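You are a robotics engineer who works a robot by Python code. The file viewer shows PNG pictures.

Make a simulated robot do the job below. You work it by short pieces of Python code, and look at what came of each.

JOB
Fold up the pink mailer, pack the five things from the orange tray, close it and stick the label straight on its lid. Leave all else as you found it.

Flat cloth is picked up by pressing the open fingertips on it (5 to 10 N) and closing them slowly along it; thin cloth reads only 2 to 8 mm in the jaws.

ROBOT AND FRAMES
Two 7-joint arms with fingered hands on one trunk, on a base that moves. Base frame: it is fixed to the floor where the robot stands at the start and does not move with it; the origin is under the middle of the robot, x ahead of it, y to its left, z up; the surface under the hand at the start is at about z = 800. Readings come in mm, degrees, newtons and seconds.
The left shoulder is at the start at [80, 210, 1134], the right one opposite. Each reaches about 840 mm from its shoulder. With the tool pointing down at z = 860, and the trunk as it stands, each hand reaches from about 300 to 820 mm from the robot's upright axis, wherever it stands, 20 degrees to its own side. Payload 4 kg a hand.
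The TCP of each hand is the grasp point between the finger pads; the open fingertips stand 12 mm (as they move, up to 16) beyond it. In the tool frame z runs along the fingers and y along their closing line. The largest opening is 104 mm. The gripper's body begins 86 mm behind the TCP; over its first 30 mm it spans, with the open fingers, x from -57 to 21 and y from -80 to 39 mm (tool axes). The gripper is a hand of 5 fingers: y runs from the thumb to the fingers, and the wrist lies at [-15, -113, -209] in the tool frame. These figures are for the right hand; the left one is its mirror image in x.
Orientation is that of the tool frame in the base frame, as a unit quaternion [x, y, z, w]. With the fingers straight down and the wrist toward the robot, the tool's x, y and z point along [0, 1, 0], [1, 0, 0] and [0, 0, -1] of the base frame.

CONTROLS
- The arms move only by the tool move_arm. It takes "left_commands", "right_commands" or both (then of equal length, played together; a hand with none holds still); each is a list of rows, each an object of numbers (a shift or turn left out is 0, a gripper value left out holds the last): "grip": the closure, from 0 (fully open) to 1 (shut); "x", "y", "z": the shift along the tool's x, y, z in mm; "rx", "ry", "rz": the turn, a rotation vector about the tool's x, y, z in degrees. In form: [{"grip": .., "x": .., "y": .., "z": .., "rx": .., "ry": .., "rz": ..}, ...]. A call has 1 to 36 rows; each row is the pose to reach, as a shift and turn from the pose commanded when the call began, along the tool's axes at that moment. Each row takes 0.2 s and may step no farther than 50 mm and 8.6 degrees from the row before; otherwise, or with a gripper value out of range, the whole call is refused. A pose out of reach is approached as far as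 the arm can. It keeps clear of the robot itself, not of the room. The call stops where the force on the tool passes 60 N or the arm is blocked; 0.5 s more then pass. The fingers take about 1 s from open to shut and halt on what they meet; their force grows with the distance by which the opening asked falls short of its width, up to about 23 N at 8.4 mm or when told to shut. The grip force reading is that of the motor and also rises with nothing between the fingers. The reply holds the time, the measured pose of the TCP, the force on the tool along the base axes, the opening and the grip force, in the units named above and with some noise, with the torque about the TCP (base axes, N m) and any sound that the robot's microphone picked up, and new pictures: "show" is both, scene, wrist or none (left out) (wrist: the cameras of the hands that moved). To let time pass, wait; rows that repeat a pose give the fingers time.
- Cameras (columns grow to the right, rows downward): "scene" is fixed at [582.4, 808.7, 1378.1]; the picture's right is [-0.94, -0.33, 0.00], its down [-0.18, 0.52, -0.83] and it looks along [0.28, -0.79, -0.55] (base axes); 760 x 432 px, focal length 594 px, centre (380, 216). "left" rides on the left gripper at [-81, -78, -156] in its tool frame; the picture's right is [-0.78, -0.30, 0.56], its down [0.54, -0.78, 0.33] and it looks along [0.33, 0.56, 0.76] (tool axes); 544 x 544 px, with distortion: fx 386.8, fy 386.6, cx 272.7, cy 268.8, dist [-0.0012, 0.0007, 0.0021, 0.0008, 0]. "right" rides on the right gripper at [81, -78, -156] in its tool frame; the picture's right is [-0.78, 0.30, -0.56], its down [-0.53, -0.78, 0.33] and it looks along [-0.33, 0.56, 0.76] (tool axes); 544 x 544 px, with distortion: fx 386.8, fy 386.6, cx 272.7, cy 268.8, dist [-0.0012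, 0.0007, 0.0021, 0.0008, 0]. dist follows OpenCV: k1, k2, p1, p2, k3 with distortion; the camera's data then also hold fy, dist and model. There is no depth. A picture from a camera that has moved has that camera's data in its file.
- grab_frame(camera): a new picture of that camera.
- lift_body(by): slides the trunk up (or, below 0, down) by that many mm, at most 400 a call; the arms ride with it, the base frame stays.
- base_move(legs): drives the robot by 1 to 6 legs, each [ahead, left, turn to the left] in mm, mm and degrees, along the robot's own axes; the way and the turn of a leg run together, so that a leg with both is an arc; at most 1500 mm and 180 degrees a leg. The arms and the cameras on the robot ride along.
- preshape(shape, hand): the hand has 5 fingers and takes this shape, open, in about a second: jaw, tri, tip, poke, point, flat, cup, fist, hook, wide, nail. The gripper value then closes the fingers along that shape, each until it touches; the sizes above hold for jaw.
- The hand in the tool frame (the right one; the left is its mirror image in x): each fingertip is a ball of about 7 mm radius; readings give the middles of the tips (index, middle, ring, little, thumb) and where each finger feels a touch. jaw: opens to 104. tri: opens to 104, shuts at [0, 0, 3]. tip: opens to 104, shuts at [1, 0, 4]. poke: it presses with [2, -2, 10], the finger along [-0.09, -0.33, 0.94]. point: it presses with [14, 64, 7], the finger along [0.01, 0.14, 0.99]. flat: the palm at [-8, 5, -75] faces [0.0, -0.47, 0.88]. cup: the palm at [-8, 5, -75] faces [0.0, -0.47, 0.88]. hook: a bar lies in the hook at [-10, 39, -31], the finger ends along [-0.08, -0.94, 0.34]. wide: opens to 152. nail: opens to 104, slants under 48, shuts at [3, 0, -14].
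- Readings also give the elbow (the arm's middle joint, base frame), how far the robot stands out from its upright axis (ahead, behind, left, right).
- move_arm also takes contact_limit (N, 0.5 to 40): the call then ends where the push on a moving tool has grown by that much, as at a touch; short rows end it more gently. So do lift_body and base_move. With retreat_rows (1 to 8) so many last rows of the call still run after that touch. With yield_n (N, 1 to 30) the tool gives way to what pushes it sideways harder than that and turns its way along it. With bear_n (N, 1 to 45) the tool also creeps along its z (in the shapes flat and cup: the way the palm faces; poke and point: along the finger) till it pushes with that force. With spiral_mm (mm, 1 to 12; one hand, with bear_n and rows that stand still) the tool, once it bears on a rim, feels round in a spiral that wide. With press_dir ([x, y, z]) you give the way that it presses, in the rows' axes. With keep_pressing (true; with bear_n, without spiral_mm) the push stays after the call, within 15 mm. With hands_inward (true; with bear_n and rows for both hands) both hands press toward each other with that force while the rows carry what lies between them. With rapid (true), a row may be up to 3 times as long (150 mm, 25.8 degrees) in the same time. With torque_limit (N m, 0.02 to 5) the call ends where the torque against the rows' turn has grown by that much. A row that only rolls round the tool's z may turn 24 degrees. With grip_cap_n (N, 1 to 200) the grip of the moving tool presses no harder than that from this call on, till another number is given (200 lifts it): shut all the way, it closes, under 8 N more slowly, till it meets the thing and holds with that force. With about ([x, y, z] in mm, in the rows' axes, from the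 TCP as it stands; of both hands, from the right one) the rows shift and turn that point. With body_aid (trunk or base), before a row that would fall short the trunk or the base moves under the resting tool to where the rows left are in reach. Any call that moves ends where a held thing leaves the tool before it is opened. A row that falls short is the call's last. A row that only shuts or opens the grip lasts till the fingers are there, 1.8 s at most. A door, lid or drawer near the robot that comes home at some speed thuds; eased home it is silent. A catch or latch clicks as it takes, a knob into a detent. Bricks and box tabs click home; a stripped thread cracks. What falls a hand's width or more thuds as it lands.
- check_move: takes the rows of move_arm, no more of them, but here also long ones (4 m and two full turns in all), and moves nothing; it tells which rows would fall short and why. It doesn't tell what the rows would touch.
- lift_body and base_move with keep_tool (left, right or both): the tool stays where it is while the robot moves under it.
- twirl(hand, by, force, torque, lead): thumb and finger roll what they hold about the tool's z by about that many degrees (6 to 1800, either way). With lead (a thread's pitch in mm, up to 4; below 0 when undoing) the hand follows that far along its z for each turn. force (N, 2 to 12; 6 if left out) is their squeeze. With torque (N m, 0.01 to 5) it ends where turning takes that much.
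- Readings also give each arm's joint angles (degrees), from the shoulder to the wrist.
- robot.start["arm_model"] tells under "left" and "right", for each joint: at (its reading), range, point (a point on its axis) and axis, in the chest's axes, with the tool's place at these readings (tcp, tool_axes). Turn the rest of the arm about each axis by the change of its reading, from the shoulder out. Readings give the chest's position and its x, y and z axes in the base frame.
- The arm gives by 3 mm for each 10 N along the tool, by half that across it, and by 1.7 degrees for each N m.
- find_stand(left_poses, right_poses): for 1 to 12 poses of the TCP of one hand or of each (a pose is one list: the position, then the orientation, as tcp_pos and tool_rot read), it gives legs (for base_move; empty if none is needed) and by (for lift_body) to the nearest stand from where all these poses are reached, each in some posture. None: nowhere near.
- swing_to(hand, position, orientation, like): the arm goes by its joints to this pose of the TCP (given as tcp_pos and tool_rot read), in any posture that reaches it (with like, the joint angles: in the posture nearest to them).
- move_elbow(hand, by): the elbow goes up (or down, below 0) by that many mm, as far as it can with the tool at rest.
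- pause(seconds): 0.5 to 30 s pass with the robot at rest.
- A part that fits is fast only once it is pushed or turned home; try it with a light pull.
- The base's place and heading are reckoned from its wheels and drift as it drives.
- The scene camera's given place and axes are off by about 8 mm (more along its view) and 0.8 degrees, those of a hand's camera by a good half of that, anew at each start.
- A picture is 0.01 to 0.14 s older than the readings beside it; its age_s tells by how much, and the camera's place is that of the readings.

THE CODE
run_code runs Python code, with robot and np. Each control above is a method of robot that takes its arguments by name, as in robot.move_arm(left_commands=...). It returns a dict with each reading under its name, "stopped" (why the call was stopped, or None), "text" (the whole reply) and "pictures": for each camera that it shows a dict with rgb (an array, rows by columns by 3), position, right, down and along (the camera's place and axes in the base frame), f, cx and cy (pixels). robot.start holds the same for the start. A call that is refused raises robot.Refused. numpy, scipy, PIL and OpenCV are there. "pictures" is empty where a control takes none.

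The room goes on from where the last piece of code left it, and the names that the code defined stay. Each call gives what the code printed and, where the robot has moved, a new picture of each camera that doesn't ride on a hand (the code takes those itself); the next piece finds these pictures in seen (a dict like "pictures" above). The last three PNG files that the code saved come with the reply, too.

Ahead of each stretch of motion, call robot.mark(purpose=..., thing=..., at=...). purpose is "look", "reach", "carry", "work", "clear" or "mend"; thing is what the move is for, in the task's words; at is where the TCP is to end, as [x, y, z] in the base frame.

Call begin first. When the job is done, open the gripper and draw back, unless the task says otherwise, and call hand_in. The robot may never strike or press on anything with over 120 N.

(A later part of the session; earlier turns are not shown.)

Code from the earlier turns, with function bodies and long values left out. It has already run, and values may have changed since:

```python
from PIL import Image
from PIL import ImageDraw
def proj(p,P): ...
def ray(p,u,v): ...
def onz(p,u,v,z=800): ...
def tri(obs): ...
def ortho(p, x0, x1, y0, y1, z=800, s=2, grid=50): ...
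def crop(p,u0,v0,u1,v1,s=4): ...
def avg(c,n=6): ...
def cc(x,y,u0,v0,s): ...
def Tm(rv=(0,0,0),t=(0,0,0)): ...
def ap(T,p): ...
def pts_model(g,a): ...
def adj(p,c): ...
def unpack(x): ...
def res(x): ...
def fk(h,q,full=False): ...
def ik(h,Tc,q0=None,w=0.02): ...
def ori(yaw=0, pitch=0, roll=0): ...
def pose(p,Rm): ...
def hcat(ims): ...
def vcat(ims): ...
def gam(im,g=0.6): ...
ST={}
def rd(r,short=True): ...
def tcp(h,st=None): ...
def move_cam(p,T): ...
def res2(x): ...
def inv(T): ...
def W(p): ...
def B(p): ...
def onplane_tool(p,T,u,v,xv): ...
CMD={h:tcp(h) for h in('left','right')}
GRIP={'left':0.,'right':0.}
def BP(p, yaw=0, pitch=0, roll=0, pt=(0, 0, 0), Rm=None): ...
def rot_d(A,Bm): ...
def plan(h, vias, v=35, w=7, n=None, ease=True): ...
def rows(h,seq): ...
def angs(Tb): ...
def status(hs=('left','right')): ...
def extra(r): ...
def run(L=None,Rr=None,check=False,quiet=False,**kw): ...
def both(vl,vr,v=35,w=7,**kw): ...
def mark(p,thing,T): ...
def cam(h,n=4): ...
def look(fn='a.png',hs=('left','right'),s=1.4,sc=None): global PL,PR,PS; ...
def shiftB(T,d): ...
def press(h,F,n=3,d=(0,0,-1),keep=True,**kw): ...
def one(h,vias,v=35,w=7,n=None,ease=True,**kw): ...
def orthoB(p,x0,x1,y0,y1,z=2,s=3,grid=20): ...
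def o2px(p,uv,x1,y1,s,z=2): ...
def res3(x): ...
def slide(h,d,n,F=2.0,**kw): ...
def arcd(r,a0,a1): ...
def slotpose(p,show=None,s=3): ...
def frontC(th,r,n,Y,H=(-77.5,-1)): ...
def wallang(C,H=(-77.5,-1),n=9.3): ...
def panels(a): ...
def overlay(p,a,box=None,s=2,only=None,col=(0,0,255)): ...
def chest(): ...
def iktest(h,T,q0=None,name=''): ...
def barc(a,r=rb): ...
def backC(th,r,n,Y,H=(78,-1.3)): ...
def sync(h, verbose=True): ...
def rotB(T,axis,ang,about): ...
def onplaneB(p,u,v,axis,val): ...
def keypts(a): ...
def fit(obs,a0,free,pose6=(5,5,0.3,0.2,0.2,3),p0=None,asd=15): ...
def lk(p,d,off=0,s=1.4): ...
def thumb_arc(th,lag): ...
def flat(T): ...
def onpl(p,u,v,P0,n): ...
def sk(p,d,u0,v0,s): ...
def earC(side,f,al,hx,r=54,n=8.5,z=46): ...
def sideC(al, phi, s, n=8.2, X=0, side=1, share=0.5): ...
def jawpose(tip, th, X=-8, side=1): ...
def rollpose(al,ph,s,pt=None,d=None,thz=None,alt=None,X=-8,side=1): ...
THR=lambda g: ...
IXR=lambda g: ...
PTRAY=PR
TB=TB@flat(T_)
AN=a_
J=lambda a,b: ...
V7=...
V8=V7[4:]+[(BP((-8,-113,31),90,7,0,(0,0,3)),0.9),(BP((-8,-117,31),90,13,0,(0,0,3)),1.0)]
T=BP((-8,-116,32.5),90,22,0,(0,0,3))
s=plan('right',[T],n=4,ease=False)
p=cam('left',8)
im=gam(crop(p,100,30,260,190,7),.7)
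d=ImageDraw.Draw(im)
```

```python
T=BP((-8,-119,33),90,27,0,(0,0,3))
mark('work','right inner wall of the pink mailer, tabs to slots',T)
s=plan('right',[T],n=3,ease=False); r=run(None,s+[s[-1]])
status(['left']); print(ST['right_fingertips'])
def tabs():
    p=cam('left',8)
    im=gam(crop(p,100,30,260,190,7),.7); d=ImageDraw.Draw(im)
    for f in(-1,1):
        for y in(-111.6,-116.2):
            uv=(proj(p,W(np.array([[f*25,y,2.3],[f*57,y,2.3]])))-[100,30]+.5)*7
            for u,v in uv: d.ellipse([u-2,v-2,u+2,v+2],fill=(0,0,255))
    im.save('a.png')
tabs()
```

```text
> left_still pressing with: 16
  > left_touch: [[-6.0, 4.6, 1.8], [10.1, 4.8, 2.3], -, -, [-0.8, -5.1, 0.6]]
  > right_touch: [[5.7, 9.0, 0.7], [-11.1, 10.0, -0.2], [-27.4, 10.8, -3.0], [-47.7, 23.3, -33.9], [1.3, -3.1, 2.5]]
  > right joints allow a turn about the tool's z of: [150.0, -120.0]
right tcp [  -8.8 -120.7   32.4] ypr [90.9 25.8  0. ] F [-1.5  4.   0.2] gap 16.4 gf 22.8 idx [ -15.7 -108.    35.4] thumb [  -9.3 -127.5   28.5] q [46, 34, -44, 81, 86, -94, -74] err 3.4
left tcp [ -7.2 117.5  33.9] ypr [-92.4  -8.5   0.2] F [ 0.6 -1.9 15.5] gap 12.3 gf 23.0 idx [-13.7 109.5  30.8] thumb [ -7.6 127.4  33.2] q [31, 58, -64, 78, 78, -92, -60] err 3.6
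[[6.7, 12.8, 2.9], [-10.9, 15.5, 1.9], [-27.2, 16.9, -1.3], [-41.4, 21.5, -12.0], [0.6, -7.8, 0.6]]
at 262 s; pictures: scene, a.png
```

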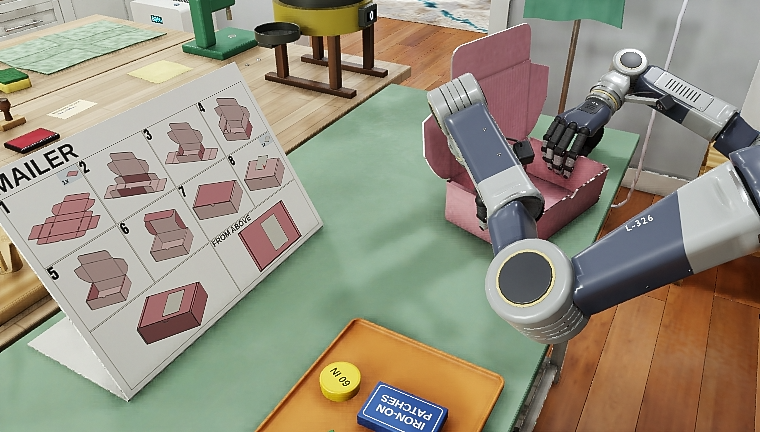

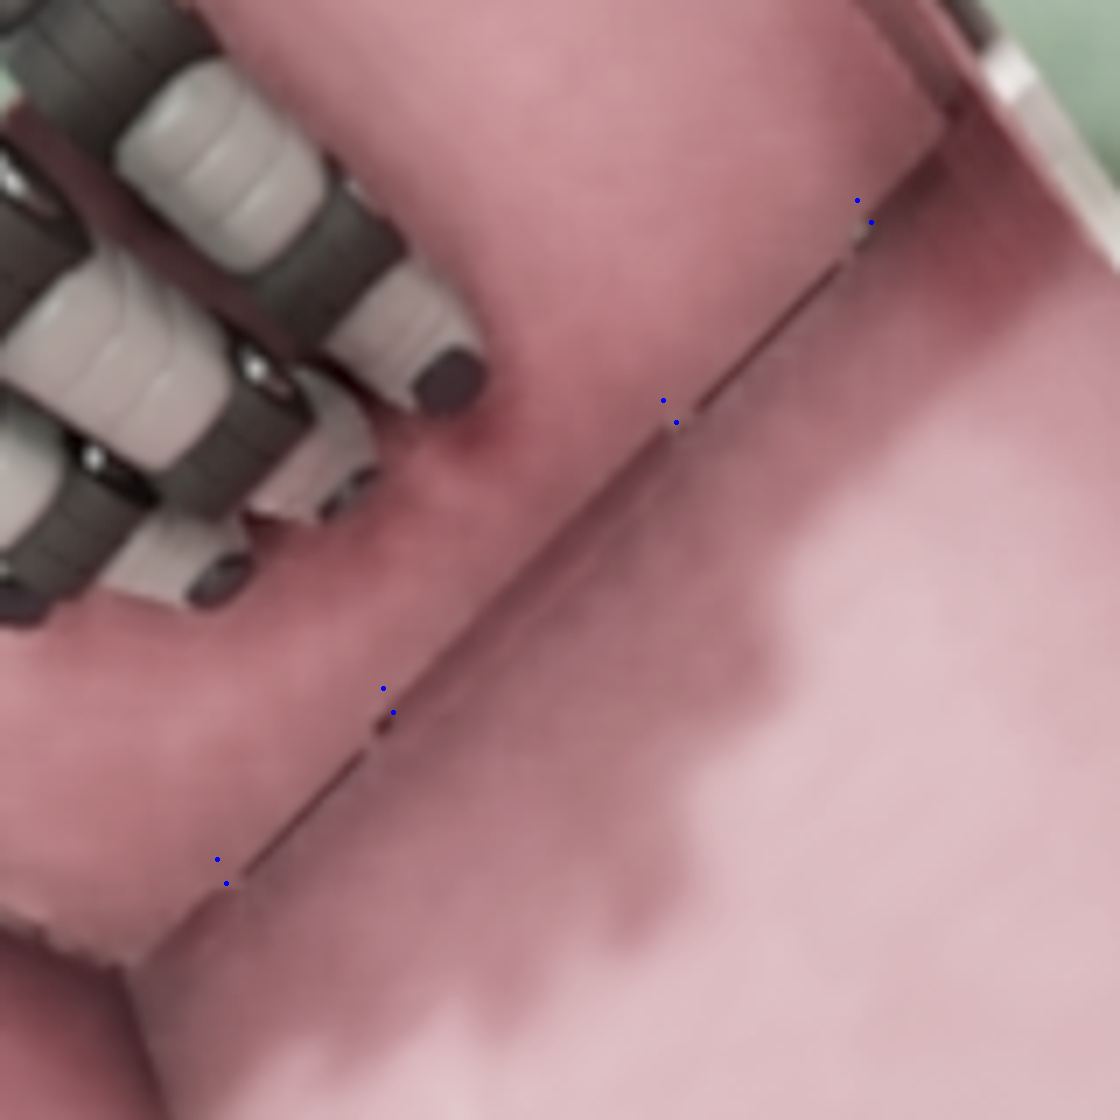

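```python
T=BP((-8,-118,29.5),90,4,0,(0,0,3))
mark('work','right inner wall of the pink mailer, tabs into slots',T)
s=plan('right',[T],n=5,ease=False); r=run(None,s+[s[-1]])
status(['left']); print(ST['right_fingertips'])
tabs()
```

```text
> left_still pressing with: 16
  > left_touch: [[-5.8, 5.0, 2.1], [9.2, 4.3, 1.7], -, -, [-1.7, -4.9, 1.8]]
  > right_touch: [[7.3, 6.6, 3.2], [-12.1, 7.2, 2.8], [-27.8, 7.8, -2.6], [-42.7, 8.6, -11.8], [0.9, -1.9, 0.6]]
  > right joints allow a turn about the tool's z of: [130.0, -140.0]
right tcp [  -8.2 -119.4   33.2] ypr [90.   4.4 -0. ] F [ 0.7 -1.3  2. ] gap 9.8 gf 22.5 idx [ -14.6 -108.1   30.9] thumb [  -9.7 -126.4   31.9] q [41, 41, -50, 89, 71, -95, -59] err 1.4
left tcp [ -7.5 117.9  33.6] ypr [-92.4  -8.7   0.3] F [ 2.3 -1.4 16. ] gap 12.4 gf 23.4 idx [-13.9 109.8  30.5] thumb [ -7.7 128.4  33.3] q [31, 58, -64, 78, 78, -92, -61] err 3.3
[[6.4, 11.1, 3.1], [-11.3, 12.7, 3.4], [-27.9, 14.7, -0.7], [-43.1, 13.9, -12.3], [1.5, -7.1, 0.8]]
at 264 s; pictures: scene, a.png
```

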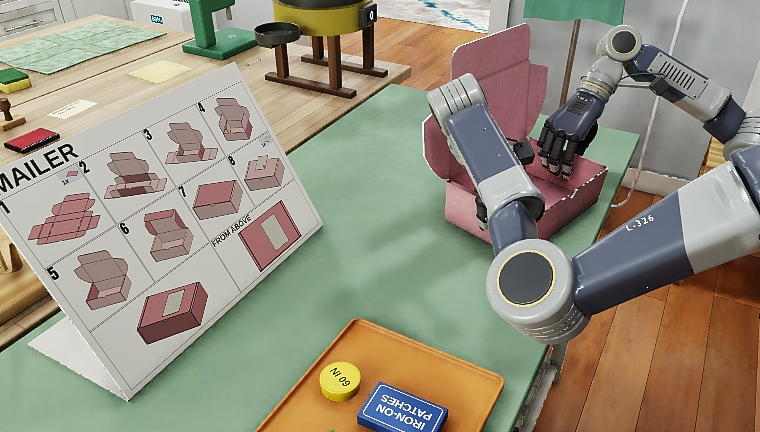

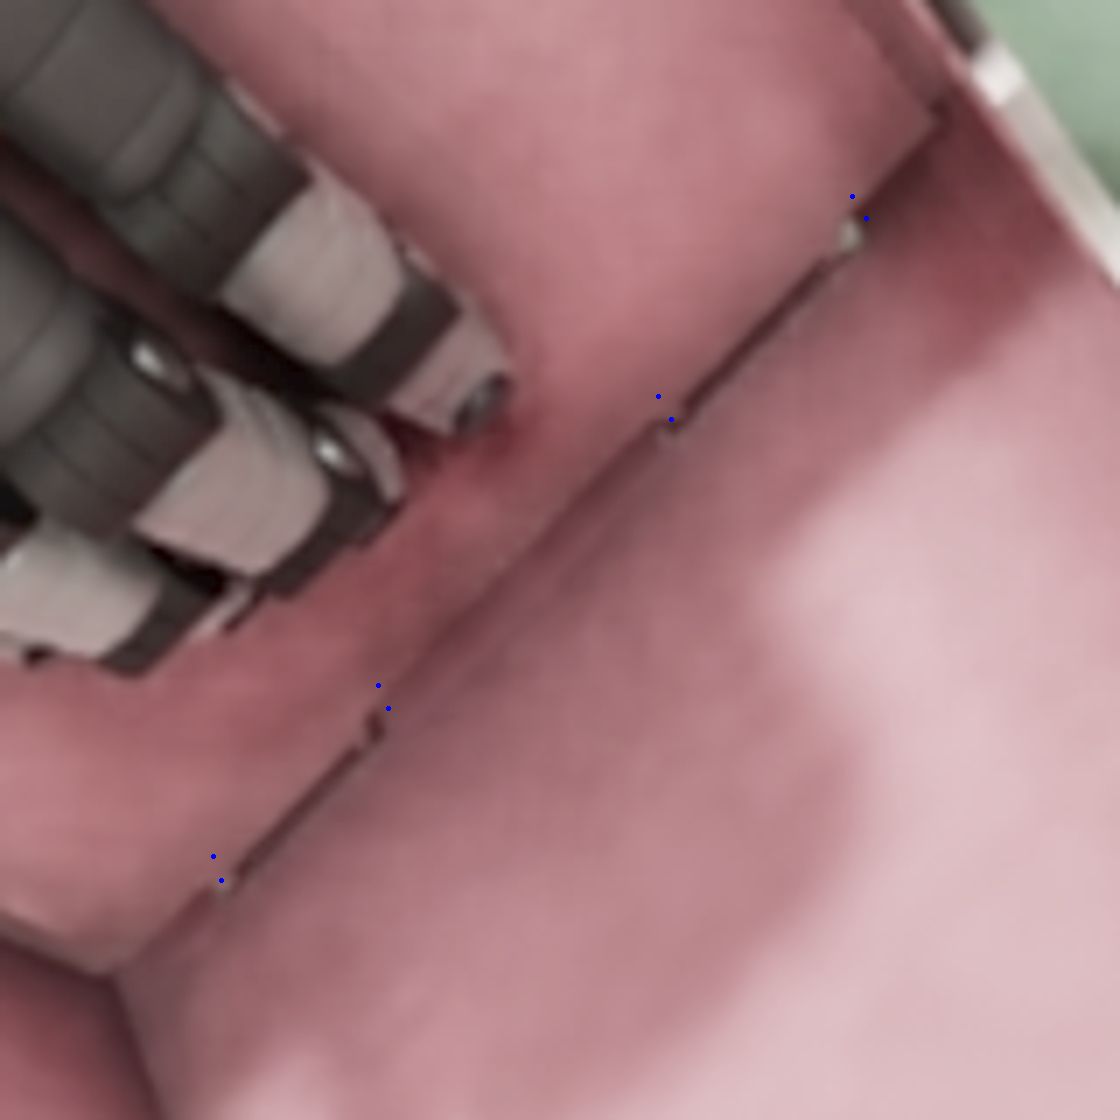

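```python
T=BP((-8,-118.5,29.5),90,-5,0,(0,0,3))
mark('work','right inner wall of the pink mailer, top down',T)
s=plan('right',[T],n=3,ease=False); dt=CMD['right'][:3,:3].T@np.array([0,0,-1.])
r=run(None,s+[s[-1]]*3,bear_n=16,press_dir=dt.tolist(),keep_pressing=True)
status(['left']); print(ST['right_fingertips'])
tabs()
```

```text
> left_mean force: [0.74, -1.59, 14.62]
  > left_still pressing with: 16
  > left_touch: [[-5.2, 5.4, 2.5], [10.3, 4.6, 1.7], -, -, [-0.3, -5.3, 1.1]]
  > right_mean force: [-0.22, -0.8, 15.85]
  > right_still pressing with: 16
  > right_touch: [[6.8, 6.7, 4.2], [-11.1, 7.3, 4.0], [-27.1, 7.8, -0.1], [-41.8, 5.7, -12.0], [0.4, -1.5, 0.5]]
  > right joints allow a turn about the tool's z of: [130.0, -140.0]
right tcp [  -7.9 -118.4   32.3] ypr [90.1 -4.3 -0.1] F [-0.2 -1.3 15.8] gap 9.9 gf 23.3 idx [ -15.3 -107.8   28.3] thumb [  -9.4 -125.5   32. ] q [38, 44, -52, 89, 66, -97, -53] err 0.0
left tcp [ -7.8 117.9  33.6] ypr [-92.4  -8.7   0.3] F [ 1.2 -0.8 16. ] gap 12.6 gf 22.4 idx [-13.1 109.5  29.8] thumb [ -7.9 128.5  33.3] q [31, 58, -64, 78, 78, -91, -61] err 3.3
[[7.3, 10.9, 3.2], [-11.4, 11.6, 2.4], [-27.8, 13.6, -1.5], [-42.0, 12.8, -13.3], [1.5, -7.1, 0.8]]
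at 265 s; pictures: scene, a.png
```

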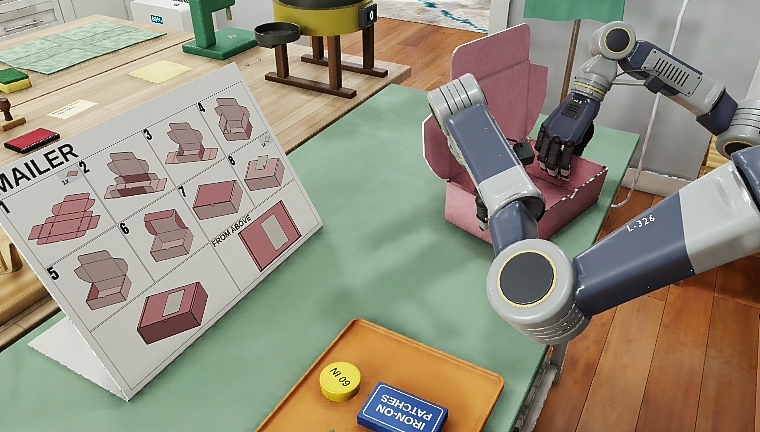

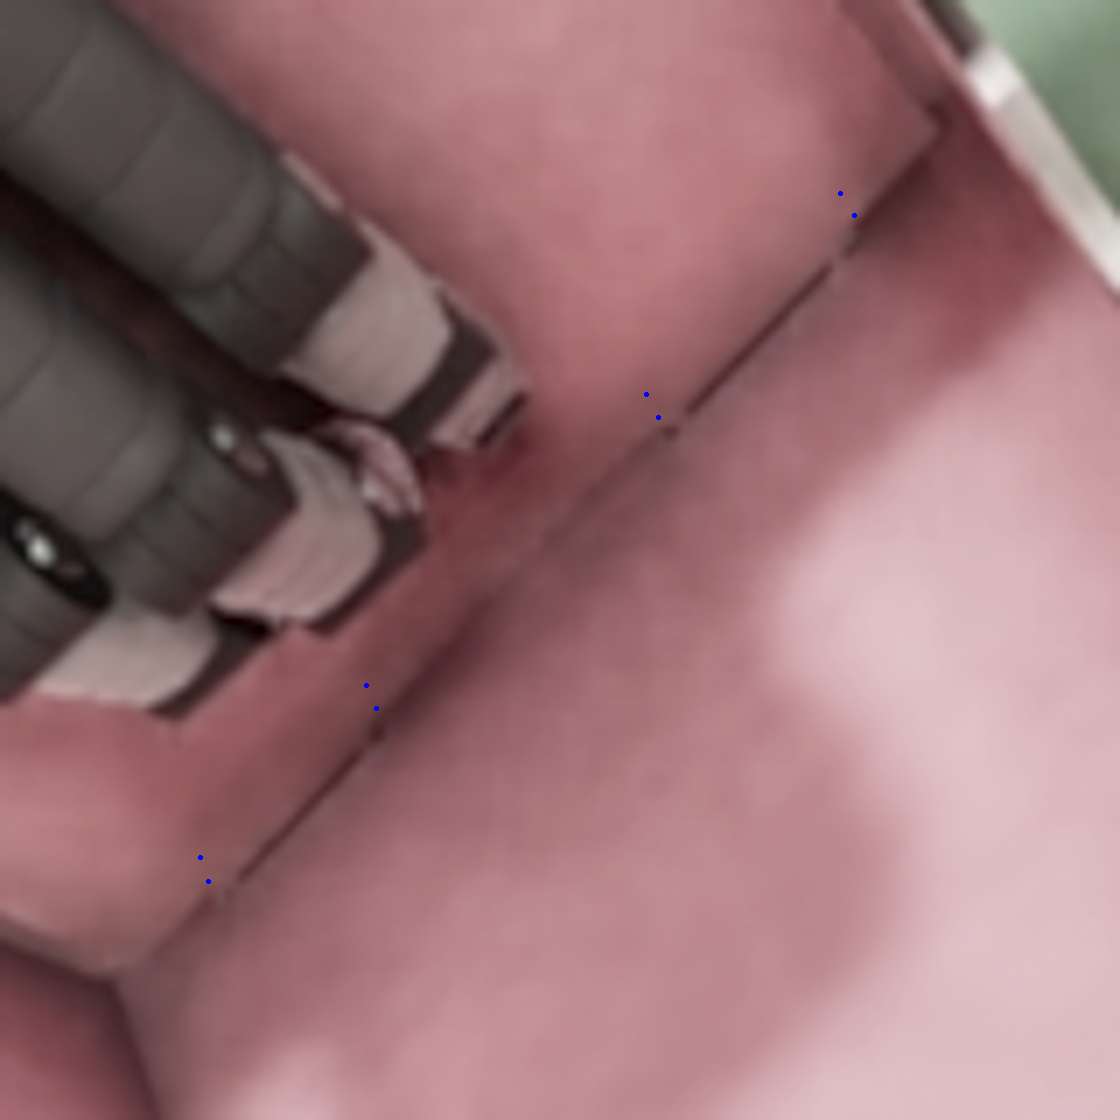

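```python
Tb=inv(TB)@CMD['right']; c=ap(Tb,(0,0,3))
T=BP((c[0],-117.5,c[2]),90,-12,0,(0,0,3))
mark('work','right inner wall of the pink mailer, top down',T)
s=plan('right',[T],n=3,ease=False); dt=CMD['right'][:3,:3].T@np.array([0,0,-1.])
r=run(None,s+[s[-1]]*3,bear_n=25,press_dir=dt.tolist(),keep_pressing=True)
status(['left']); print(ST['right_fingertips'])
tabs(); look('b.png')
```

```text
> left_mean force: [1.71, -2.28, 16.43]
  > left_still pressing with: 16
  > left_touch: [[-4.9, 5.4, 1.9], [10.0, 4.8, 2.3], -, -, [-1.6, -5.0, 1.0]]
  > right_mean force: [-1.49, 1.27, 24.28]
  > right_still pressing with: 25
  > right_touch: [[5.3, 5.5, 4.0], [-11.9, 5.2, 2.3], -, -, [0.5, -4.9, 1.6]]
  > right joints allow a turn about the tool's z of: [120.0, -140.0]
  > heard: click, click
right tcp [  -7.5 -115.1   29.6] ypr [ 89.8 -12.4  -0.5] F [-3.2  0.1 24.9] gap 8.3 gf 23.2 idx [ -12.5 -107.4   24.6] thumb [  -7.6 -123.4   29.4] q [34, 48, -55, 89, 61, -99, -48] err 0.0
left tcp [ -8.3 118.7  31.9] ypr [-92.4  -8.6   0.4] F [ 2.3 -2.4 16.3] gap 12.6 gf 22.5 idx [-13.6 110.3  28.1] thumb [ -8.3 128.8  31. ] q [31, 58, -64, 78, 77, -91, -61] err 3.5
[[5.1, 8.6, 3.2], [-11.7, 9.9, 2.3], [-27.8, 13.6, -1.5], [-43.1, 12.7, -13.0], [0.1, -8.1, 2.0]]
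at 266 s; pictures: scene, a.png, b.png
```

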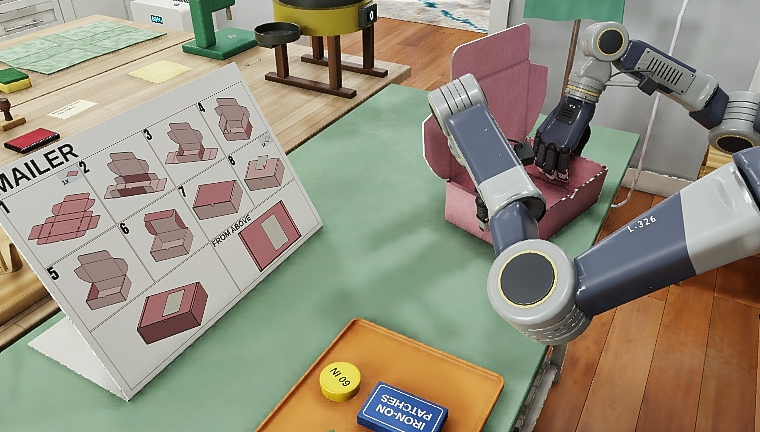

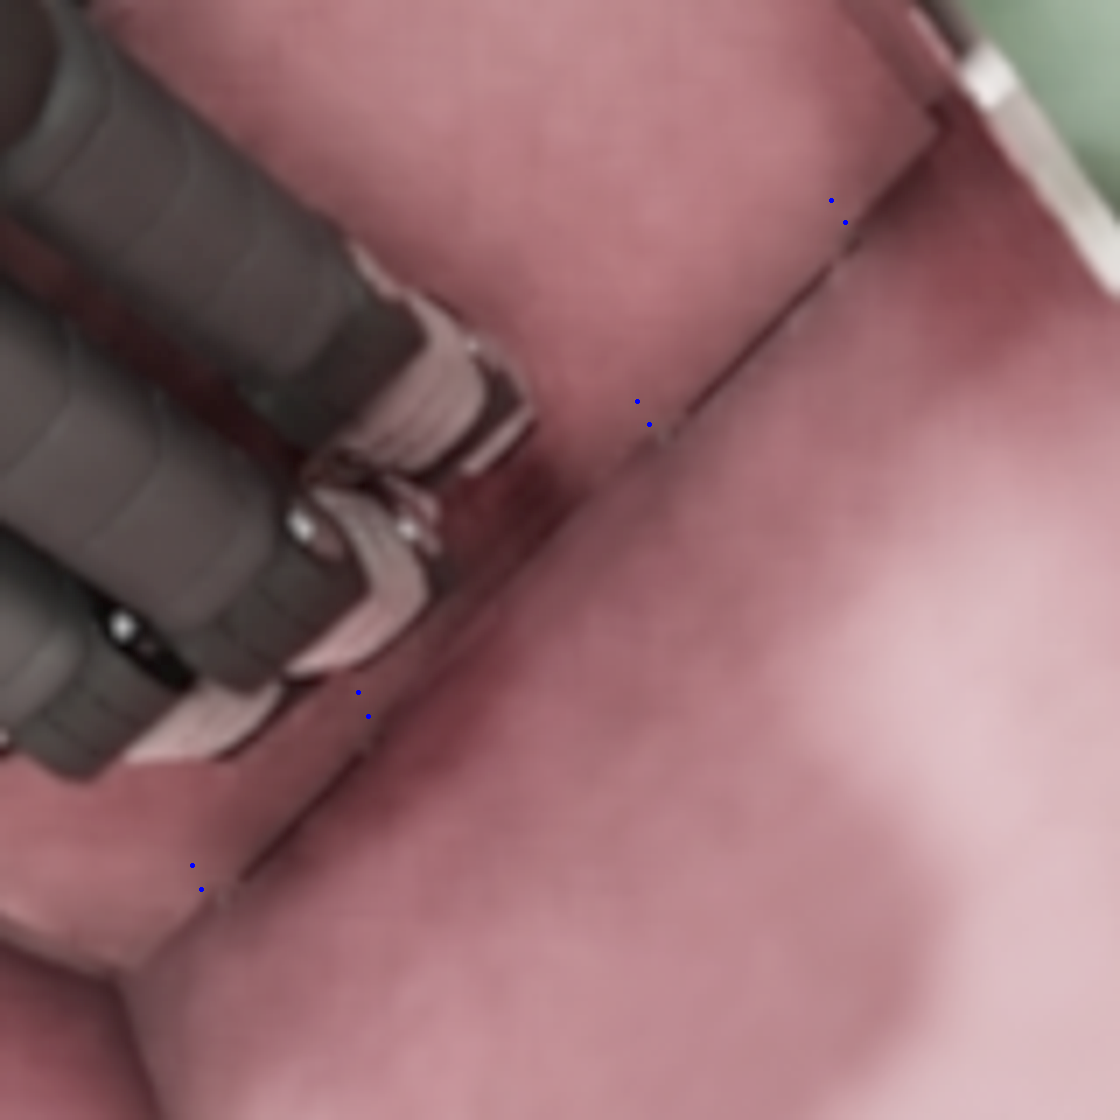

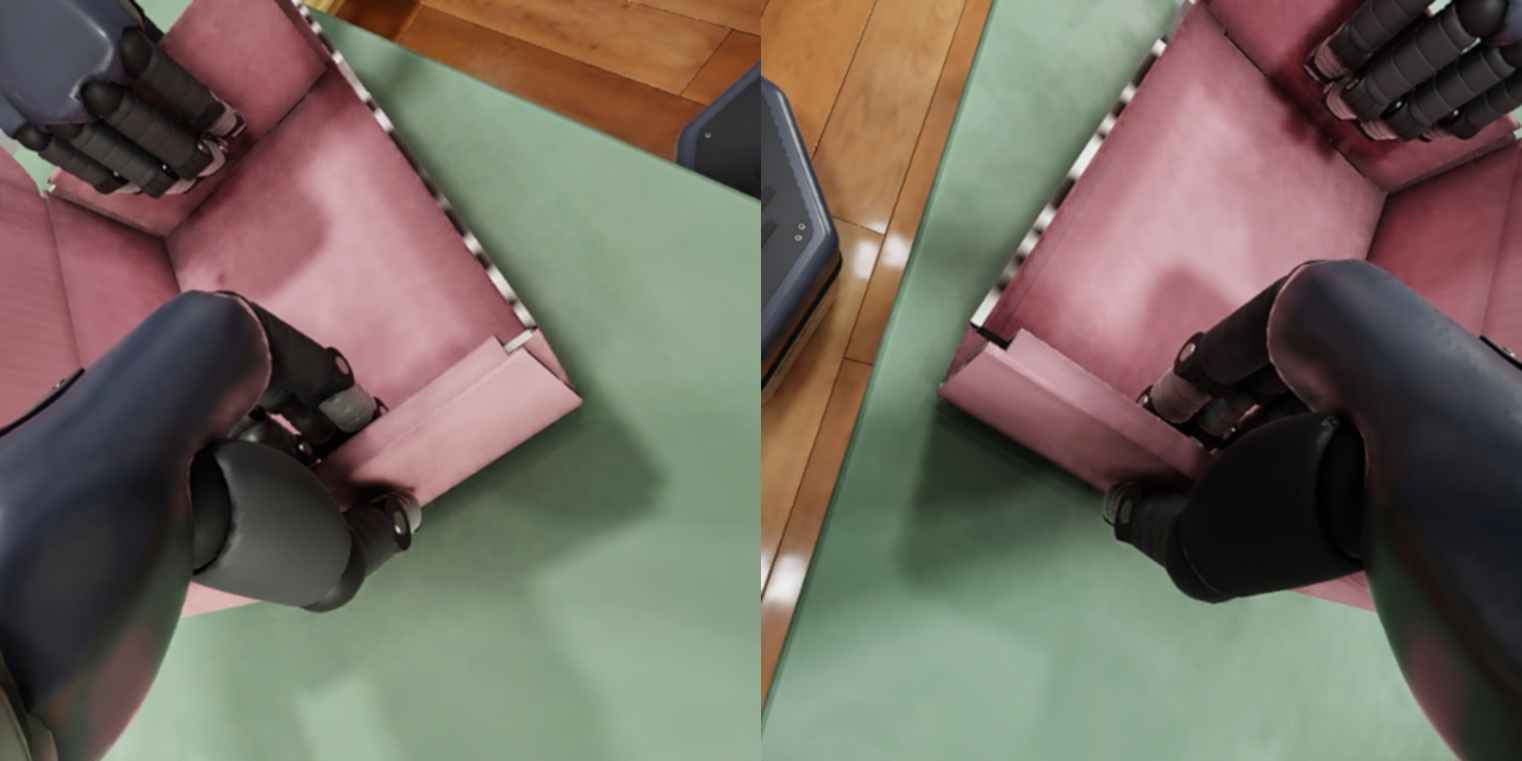

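```python
print('B heading',np.degrees(np.arctan2(TB[1,0],TB[0,0])),TB[:3,3])
ch=chest(); print('shoulders',B(ap(ch,[77,209.5,0])),B(ap(ch,[77,-209.5,0])))
PS=cam('scene',8)
a=crop(PTRAY,30,0,230,170,6); b=crop(PS,230,300,530,432,4)
im=Image.new('RGB',(1200,a.height+b.height)); im.paste(a,(0,0)); im.paste(b,(0,a.height)); im.save('a.png')
hcat([orthoB(PTRAY,-300,60,300,800,z=20,s=1.6,grid=50),orthoB(PS,-300,60,300,800,z=20,s=1.6,grid=50)]).save('b.png')
```

```text
B heading -26.882063039803512 [ 628.3 -100.9  802.1]
shoulders [-429.6  182.3  331.5] [-387.1 -234.5  331.5]
at 266 s; pictures: a.png, b.png
```

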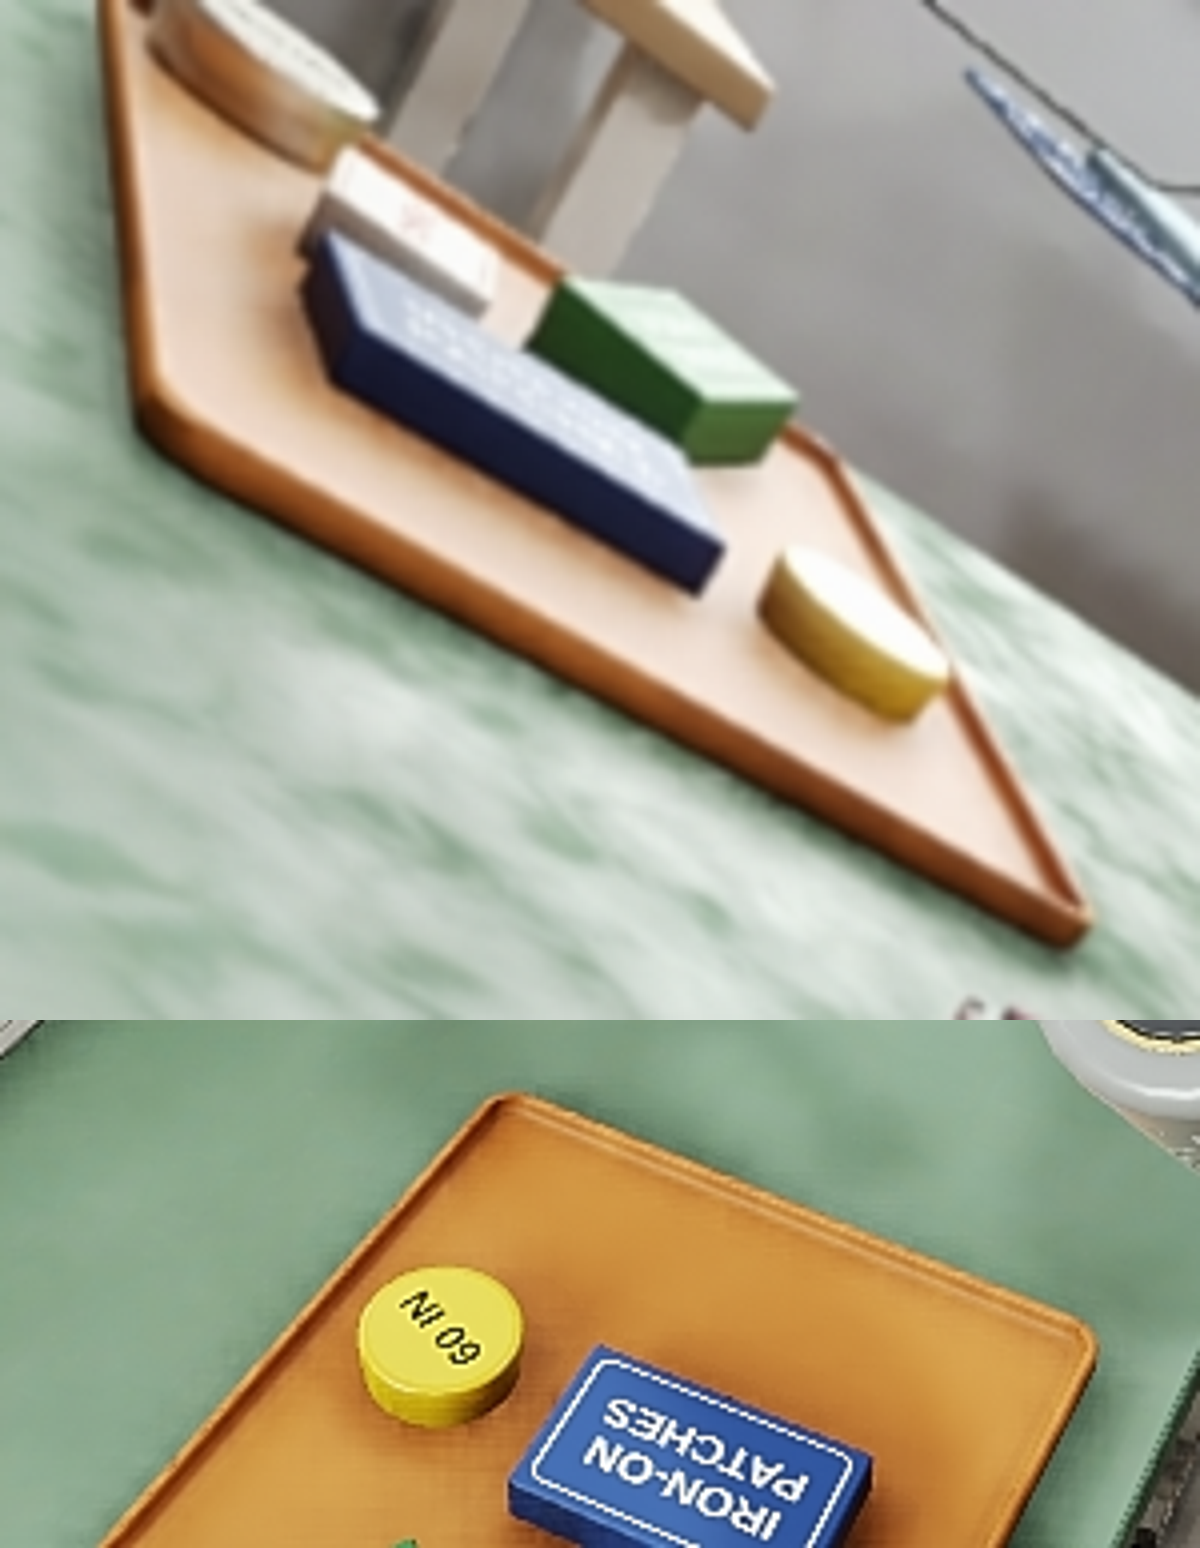

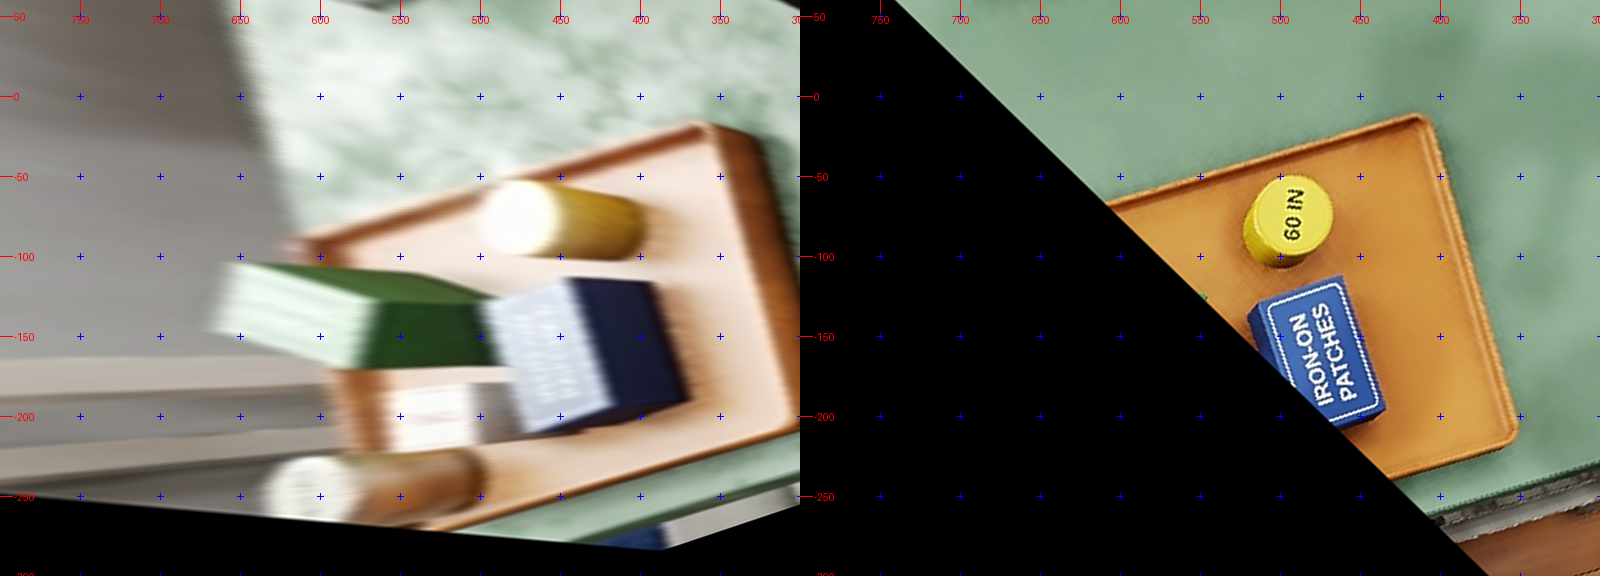

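```python
def lidfr(lam=None,Bw=None):
    Bw=AN['B'] if Bw is None else Bw; lam=AN['lid'] if lam is None else lam
    H=np.array([77.5+74.5*np.cos(np.radians(Bw)),0,1.2+74.5*np.sin(np.radians(Bw))]); L=np.radians(Bw+lam)
    return H,np.array([np.cos(L),0,np.sin(L)]),np.array([-np.sin(L),0,np.cos(L)])
def flapC(side,f,a,b,n,lam=None):
    H,u,m=lidfr(lam); f=np.radians(f); y=np.array([0,side,0.])
    return H+a*u+y*110+b*(y*np.cos(f)+m*np.sin(f))+n*(-m*np.cos(f)+y*np.sin(f))
def tuckC(f,s,n,Y,lam=None):
    H,u,m=lidfr(lam); f=np.radians(f)
    return H+149*u+s*(u*np.cos(f)+m*np.sin(f))+n*(-m*np.cos(f)+u*np.sin(f))+np.array([0,Y,0.])
PS=cam('scene',8); crop(PS,380,20,700,320,4).save('s.png')
obs=sk(PS,dict(d1L=(170,411),lid1R=(601,156),d1R=(675,186),baseLB=(261,795),baseRF=(875,720),topRF=(910,594)),380,20,4)
PL,PR=cam('left'),cam('right')
obs+=lk(PL,dict(e0LF=(539,328),topRB=(46,190)),0)+lk(PR,dict(e0RF=(974,324)),761)
AN.update(Ro=90,Rt=90,Ri=90,eRF=90,eRB=90)
T_,a_=fit(obs,AN,['F','B','lid'],pose6=(2,2,0.3,.2,.2,1))
overlay(PS,a_,(380,20,700,320),4,only=('lid','dL','dR','tuck','B','F')).save('s.png')
sync('right')
IX1=IXR(1.0)
VA=[(BP((-8,-122,102),88,8),0.72),(BP((35,-215,125),78,48,0,IX1),1.0),(BP(flapC(-1,0,52,100,18),74,65,0,IX1),1.0),(BP(flapC(-1,0,52,49,18),74,65,0,IX1),1.0)]
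q=None
for T,_ in VA: q=iktest('right',T,q,str(B(T[:3,3]).round(0)))
for f,a,b,n in[(30,53,46,10),(60,55,44,9),(105,58,42,8.5)]: q=iktest('right',BP(flapC(-1,f,a,b,n),70,65,0,IX1),q,str(f))
for f,pt,Y in[(0,30,-170),(0,30,-60),(35,68,-60),(70,80,-60),(110,88,-60)]: q=iktest('right',BP(tuckC(f,33,0,Y),5,pt,0,(0,0,3)),q,str(f))
```

```text
pose [-0.1  1.4 -0.3  0.1  0.   0.2] angles {'F': 84.5, 'B': 84.2, 'lid': 1.6} res px [0.4 0.4 0.5 1.1 1.9 1.5 1.6 8.  1.5]
sync right cmd-measured [-0.9 -2.5 -9.8] 0.65 cmd-tracked [-0.9 -2.5 -9.8] 0.65
[  -8. -122.  102.] [ 40.  47. -43.  91.  78. -99. -51.] err 0.0 elbow [-220. -362.  117.] wrist [   2. -264.  293.]
[  39. -223.  122.] [ 49.  39. -25.  68. 103. -99. -77.] err 0.0 elbow [-265. -360.   87.] wrist [   6. -453.  178.]
[ 111. -218.  120.] [ 38.  45. -18.  42. 114. -96. -93.] err 0.0 elbow [-222. -347.  107.] wrist [  60. -450.  106.]
[ 111. -167.  120.] [ 35.  40. -18.  50. 114. -89. -91.] err 0.0 elbow [-231. -326.   92.] wrist [  60. -399.  106.]
30 [ 38.  30. -18.  66. 111. -85. -86.] err 0.0 elbow [-275. -313.   64.] wrist [  11. -391.  110.]
60 [ 39.  26. -19.  73. 109. -84. -83.] err 0.0 elbow [-293. -303.   55.] wrist [  -8. -376.  114.]
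105 [ 36.  23. -20.  78. 108. -79. -82.] err 0.0 elbow [-304. -291.   49.] wrist [ -16. -343.  118.]
0 [ 15.  45. -18. 114.   6. -90.  11.] err 0.0 elbow [-192. -271.  106.] wrist [ -99. -203.  383.]
0 [  0.  49. -26. 107.  -8. -91.  25.] err 0.0 elbow [-172. -223.  122.] wrist [-99. -93. 383.]
35 [  3.  13. -31. 114. -55. -36.  49.] err 0.0 elbow [-334. -242.   36.] wrist [-153.  -96.  227.]
70 [   8.    4.  -35.  109. -103.  -27.   94.] err 0.1 elbow [-380. -246.   32.] wrist [-157.  -95.  163.]
110 [  11.    2.  -36.  100. -138.  -34.  128.] err 0.0 elbow [-394. -246.   31.] wrist [-146.  -94.  110.]
at 266 s; pictures: scene, s.png
```

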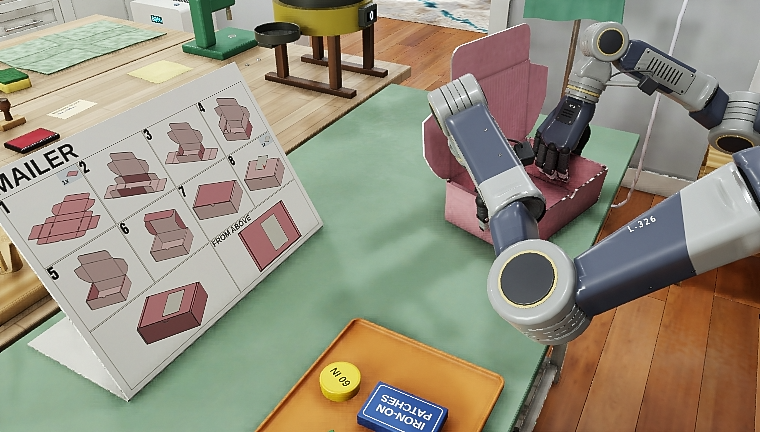

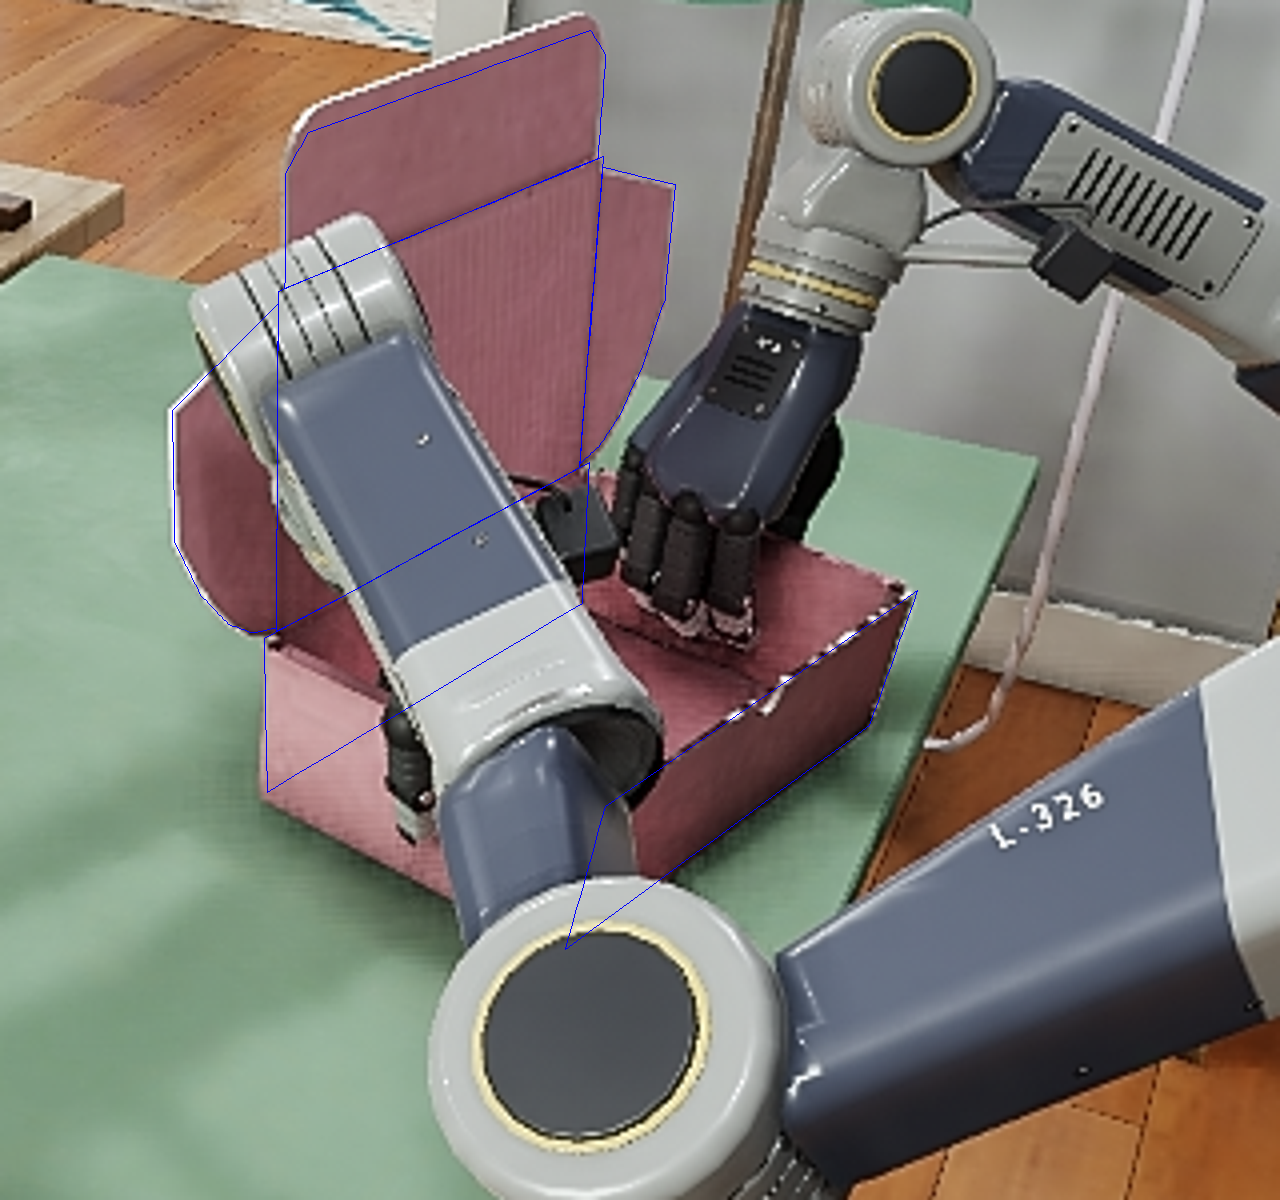

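```python
AN.update(B=85,F=84.8,lid=0.5)
VA=[(BP((-8,-124,102),88,8),0.72),(BP((35,-215,125),78,48,0,IX1),1.0),(BP(flapC(-1,0,52,98,17),74,63,0,IX1),1.0),(BP(flapC(-1,0,52,49,18),74,63,0,IX1),1.0)]
T0=shiftB(CMD['right'],(1,1,9))
s=[(shiftB(CMD['right'],(1,1,7)),0.85),(T0,0.72)]
C0=CMD['right']; G0=GRIP['right']; CMD['right']=s[-1][0]; GRIP['right']=0.72
s+=plan('right',VA,v=30); CMD['right']=C0; GRIP['right']=G0
mark('reach','right lid flap of the pink mailer',VA[-1][0])
r=run(None,s)
status(['left'])
look('a.png',sc=(380,20,700,320,4))
```

```text
> left_still pressing with: 16
  > left_touch: [[-4.1, 6.6, 3.3], [10.1, 5.7, 2.0], -, -, [-0.2, -4.0, 0.2]]
  > right joints allow a turn about the tool's z of: [250.0, -80.0]
right tcp [ 109.8 -167.9  121.5] ypr [73.9 63.   0.2] F [0.2 0.8 0.4] gap 0.0 gf 23.1 idx [ 106.7 -159.7  123.1] thumb [ 111.3 -166.8  122.3] q [36, 40, -20, 54, 112, -88, -88] err 1.3
left tcp [ -8.3 119.2  31.4] ypr [-92.5  -8.7   0.2] F [ 0.3  2.  14.9] gap 12.8 gf 22.9 idx [-13.8 109.2  28. ] thumb [ -9.  128.5  31.8] q [31, 58, -64, 78, 78, -92, -61] err 3.6
at 270 s; pictures: scene, a.png, s.png
```

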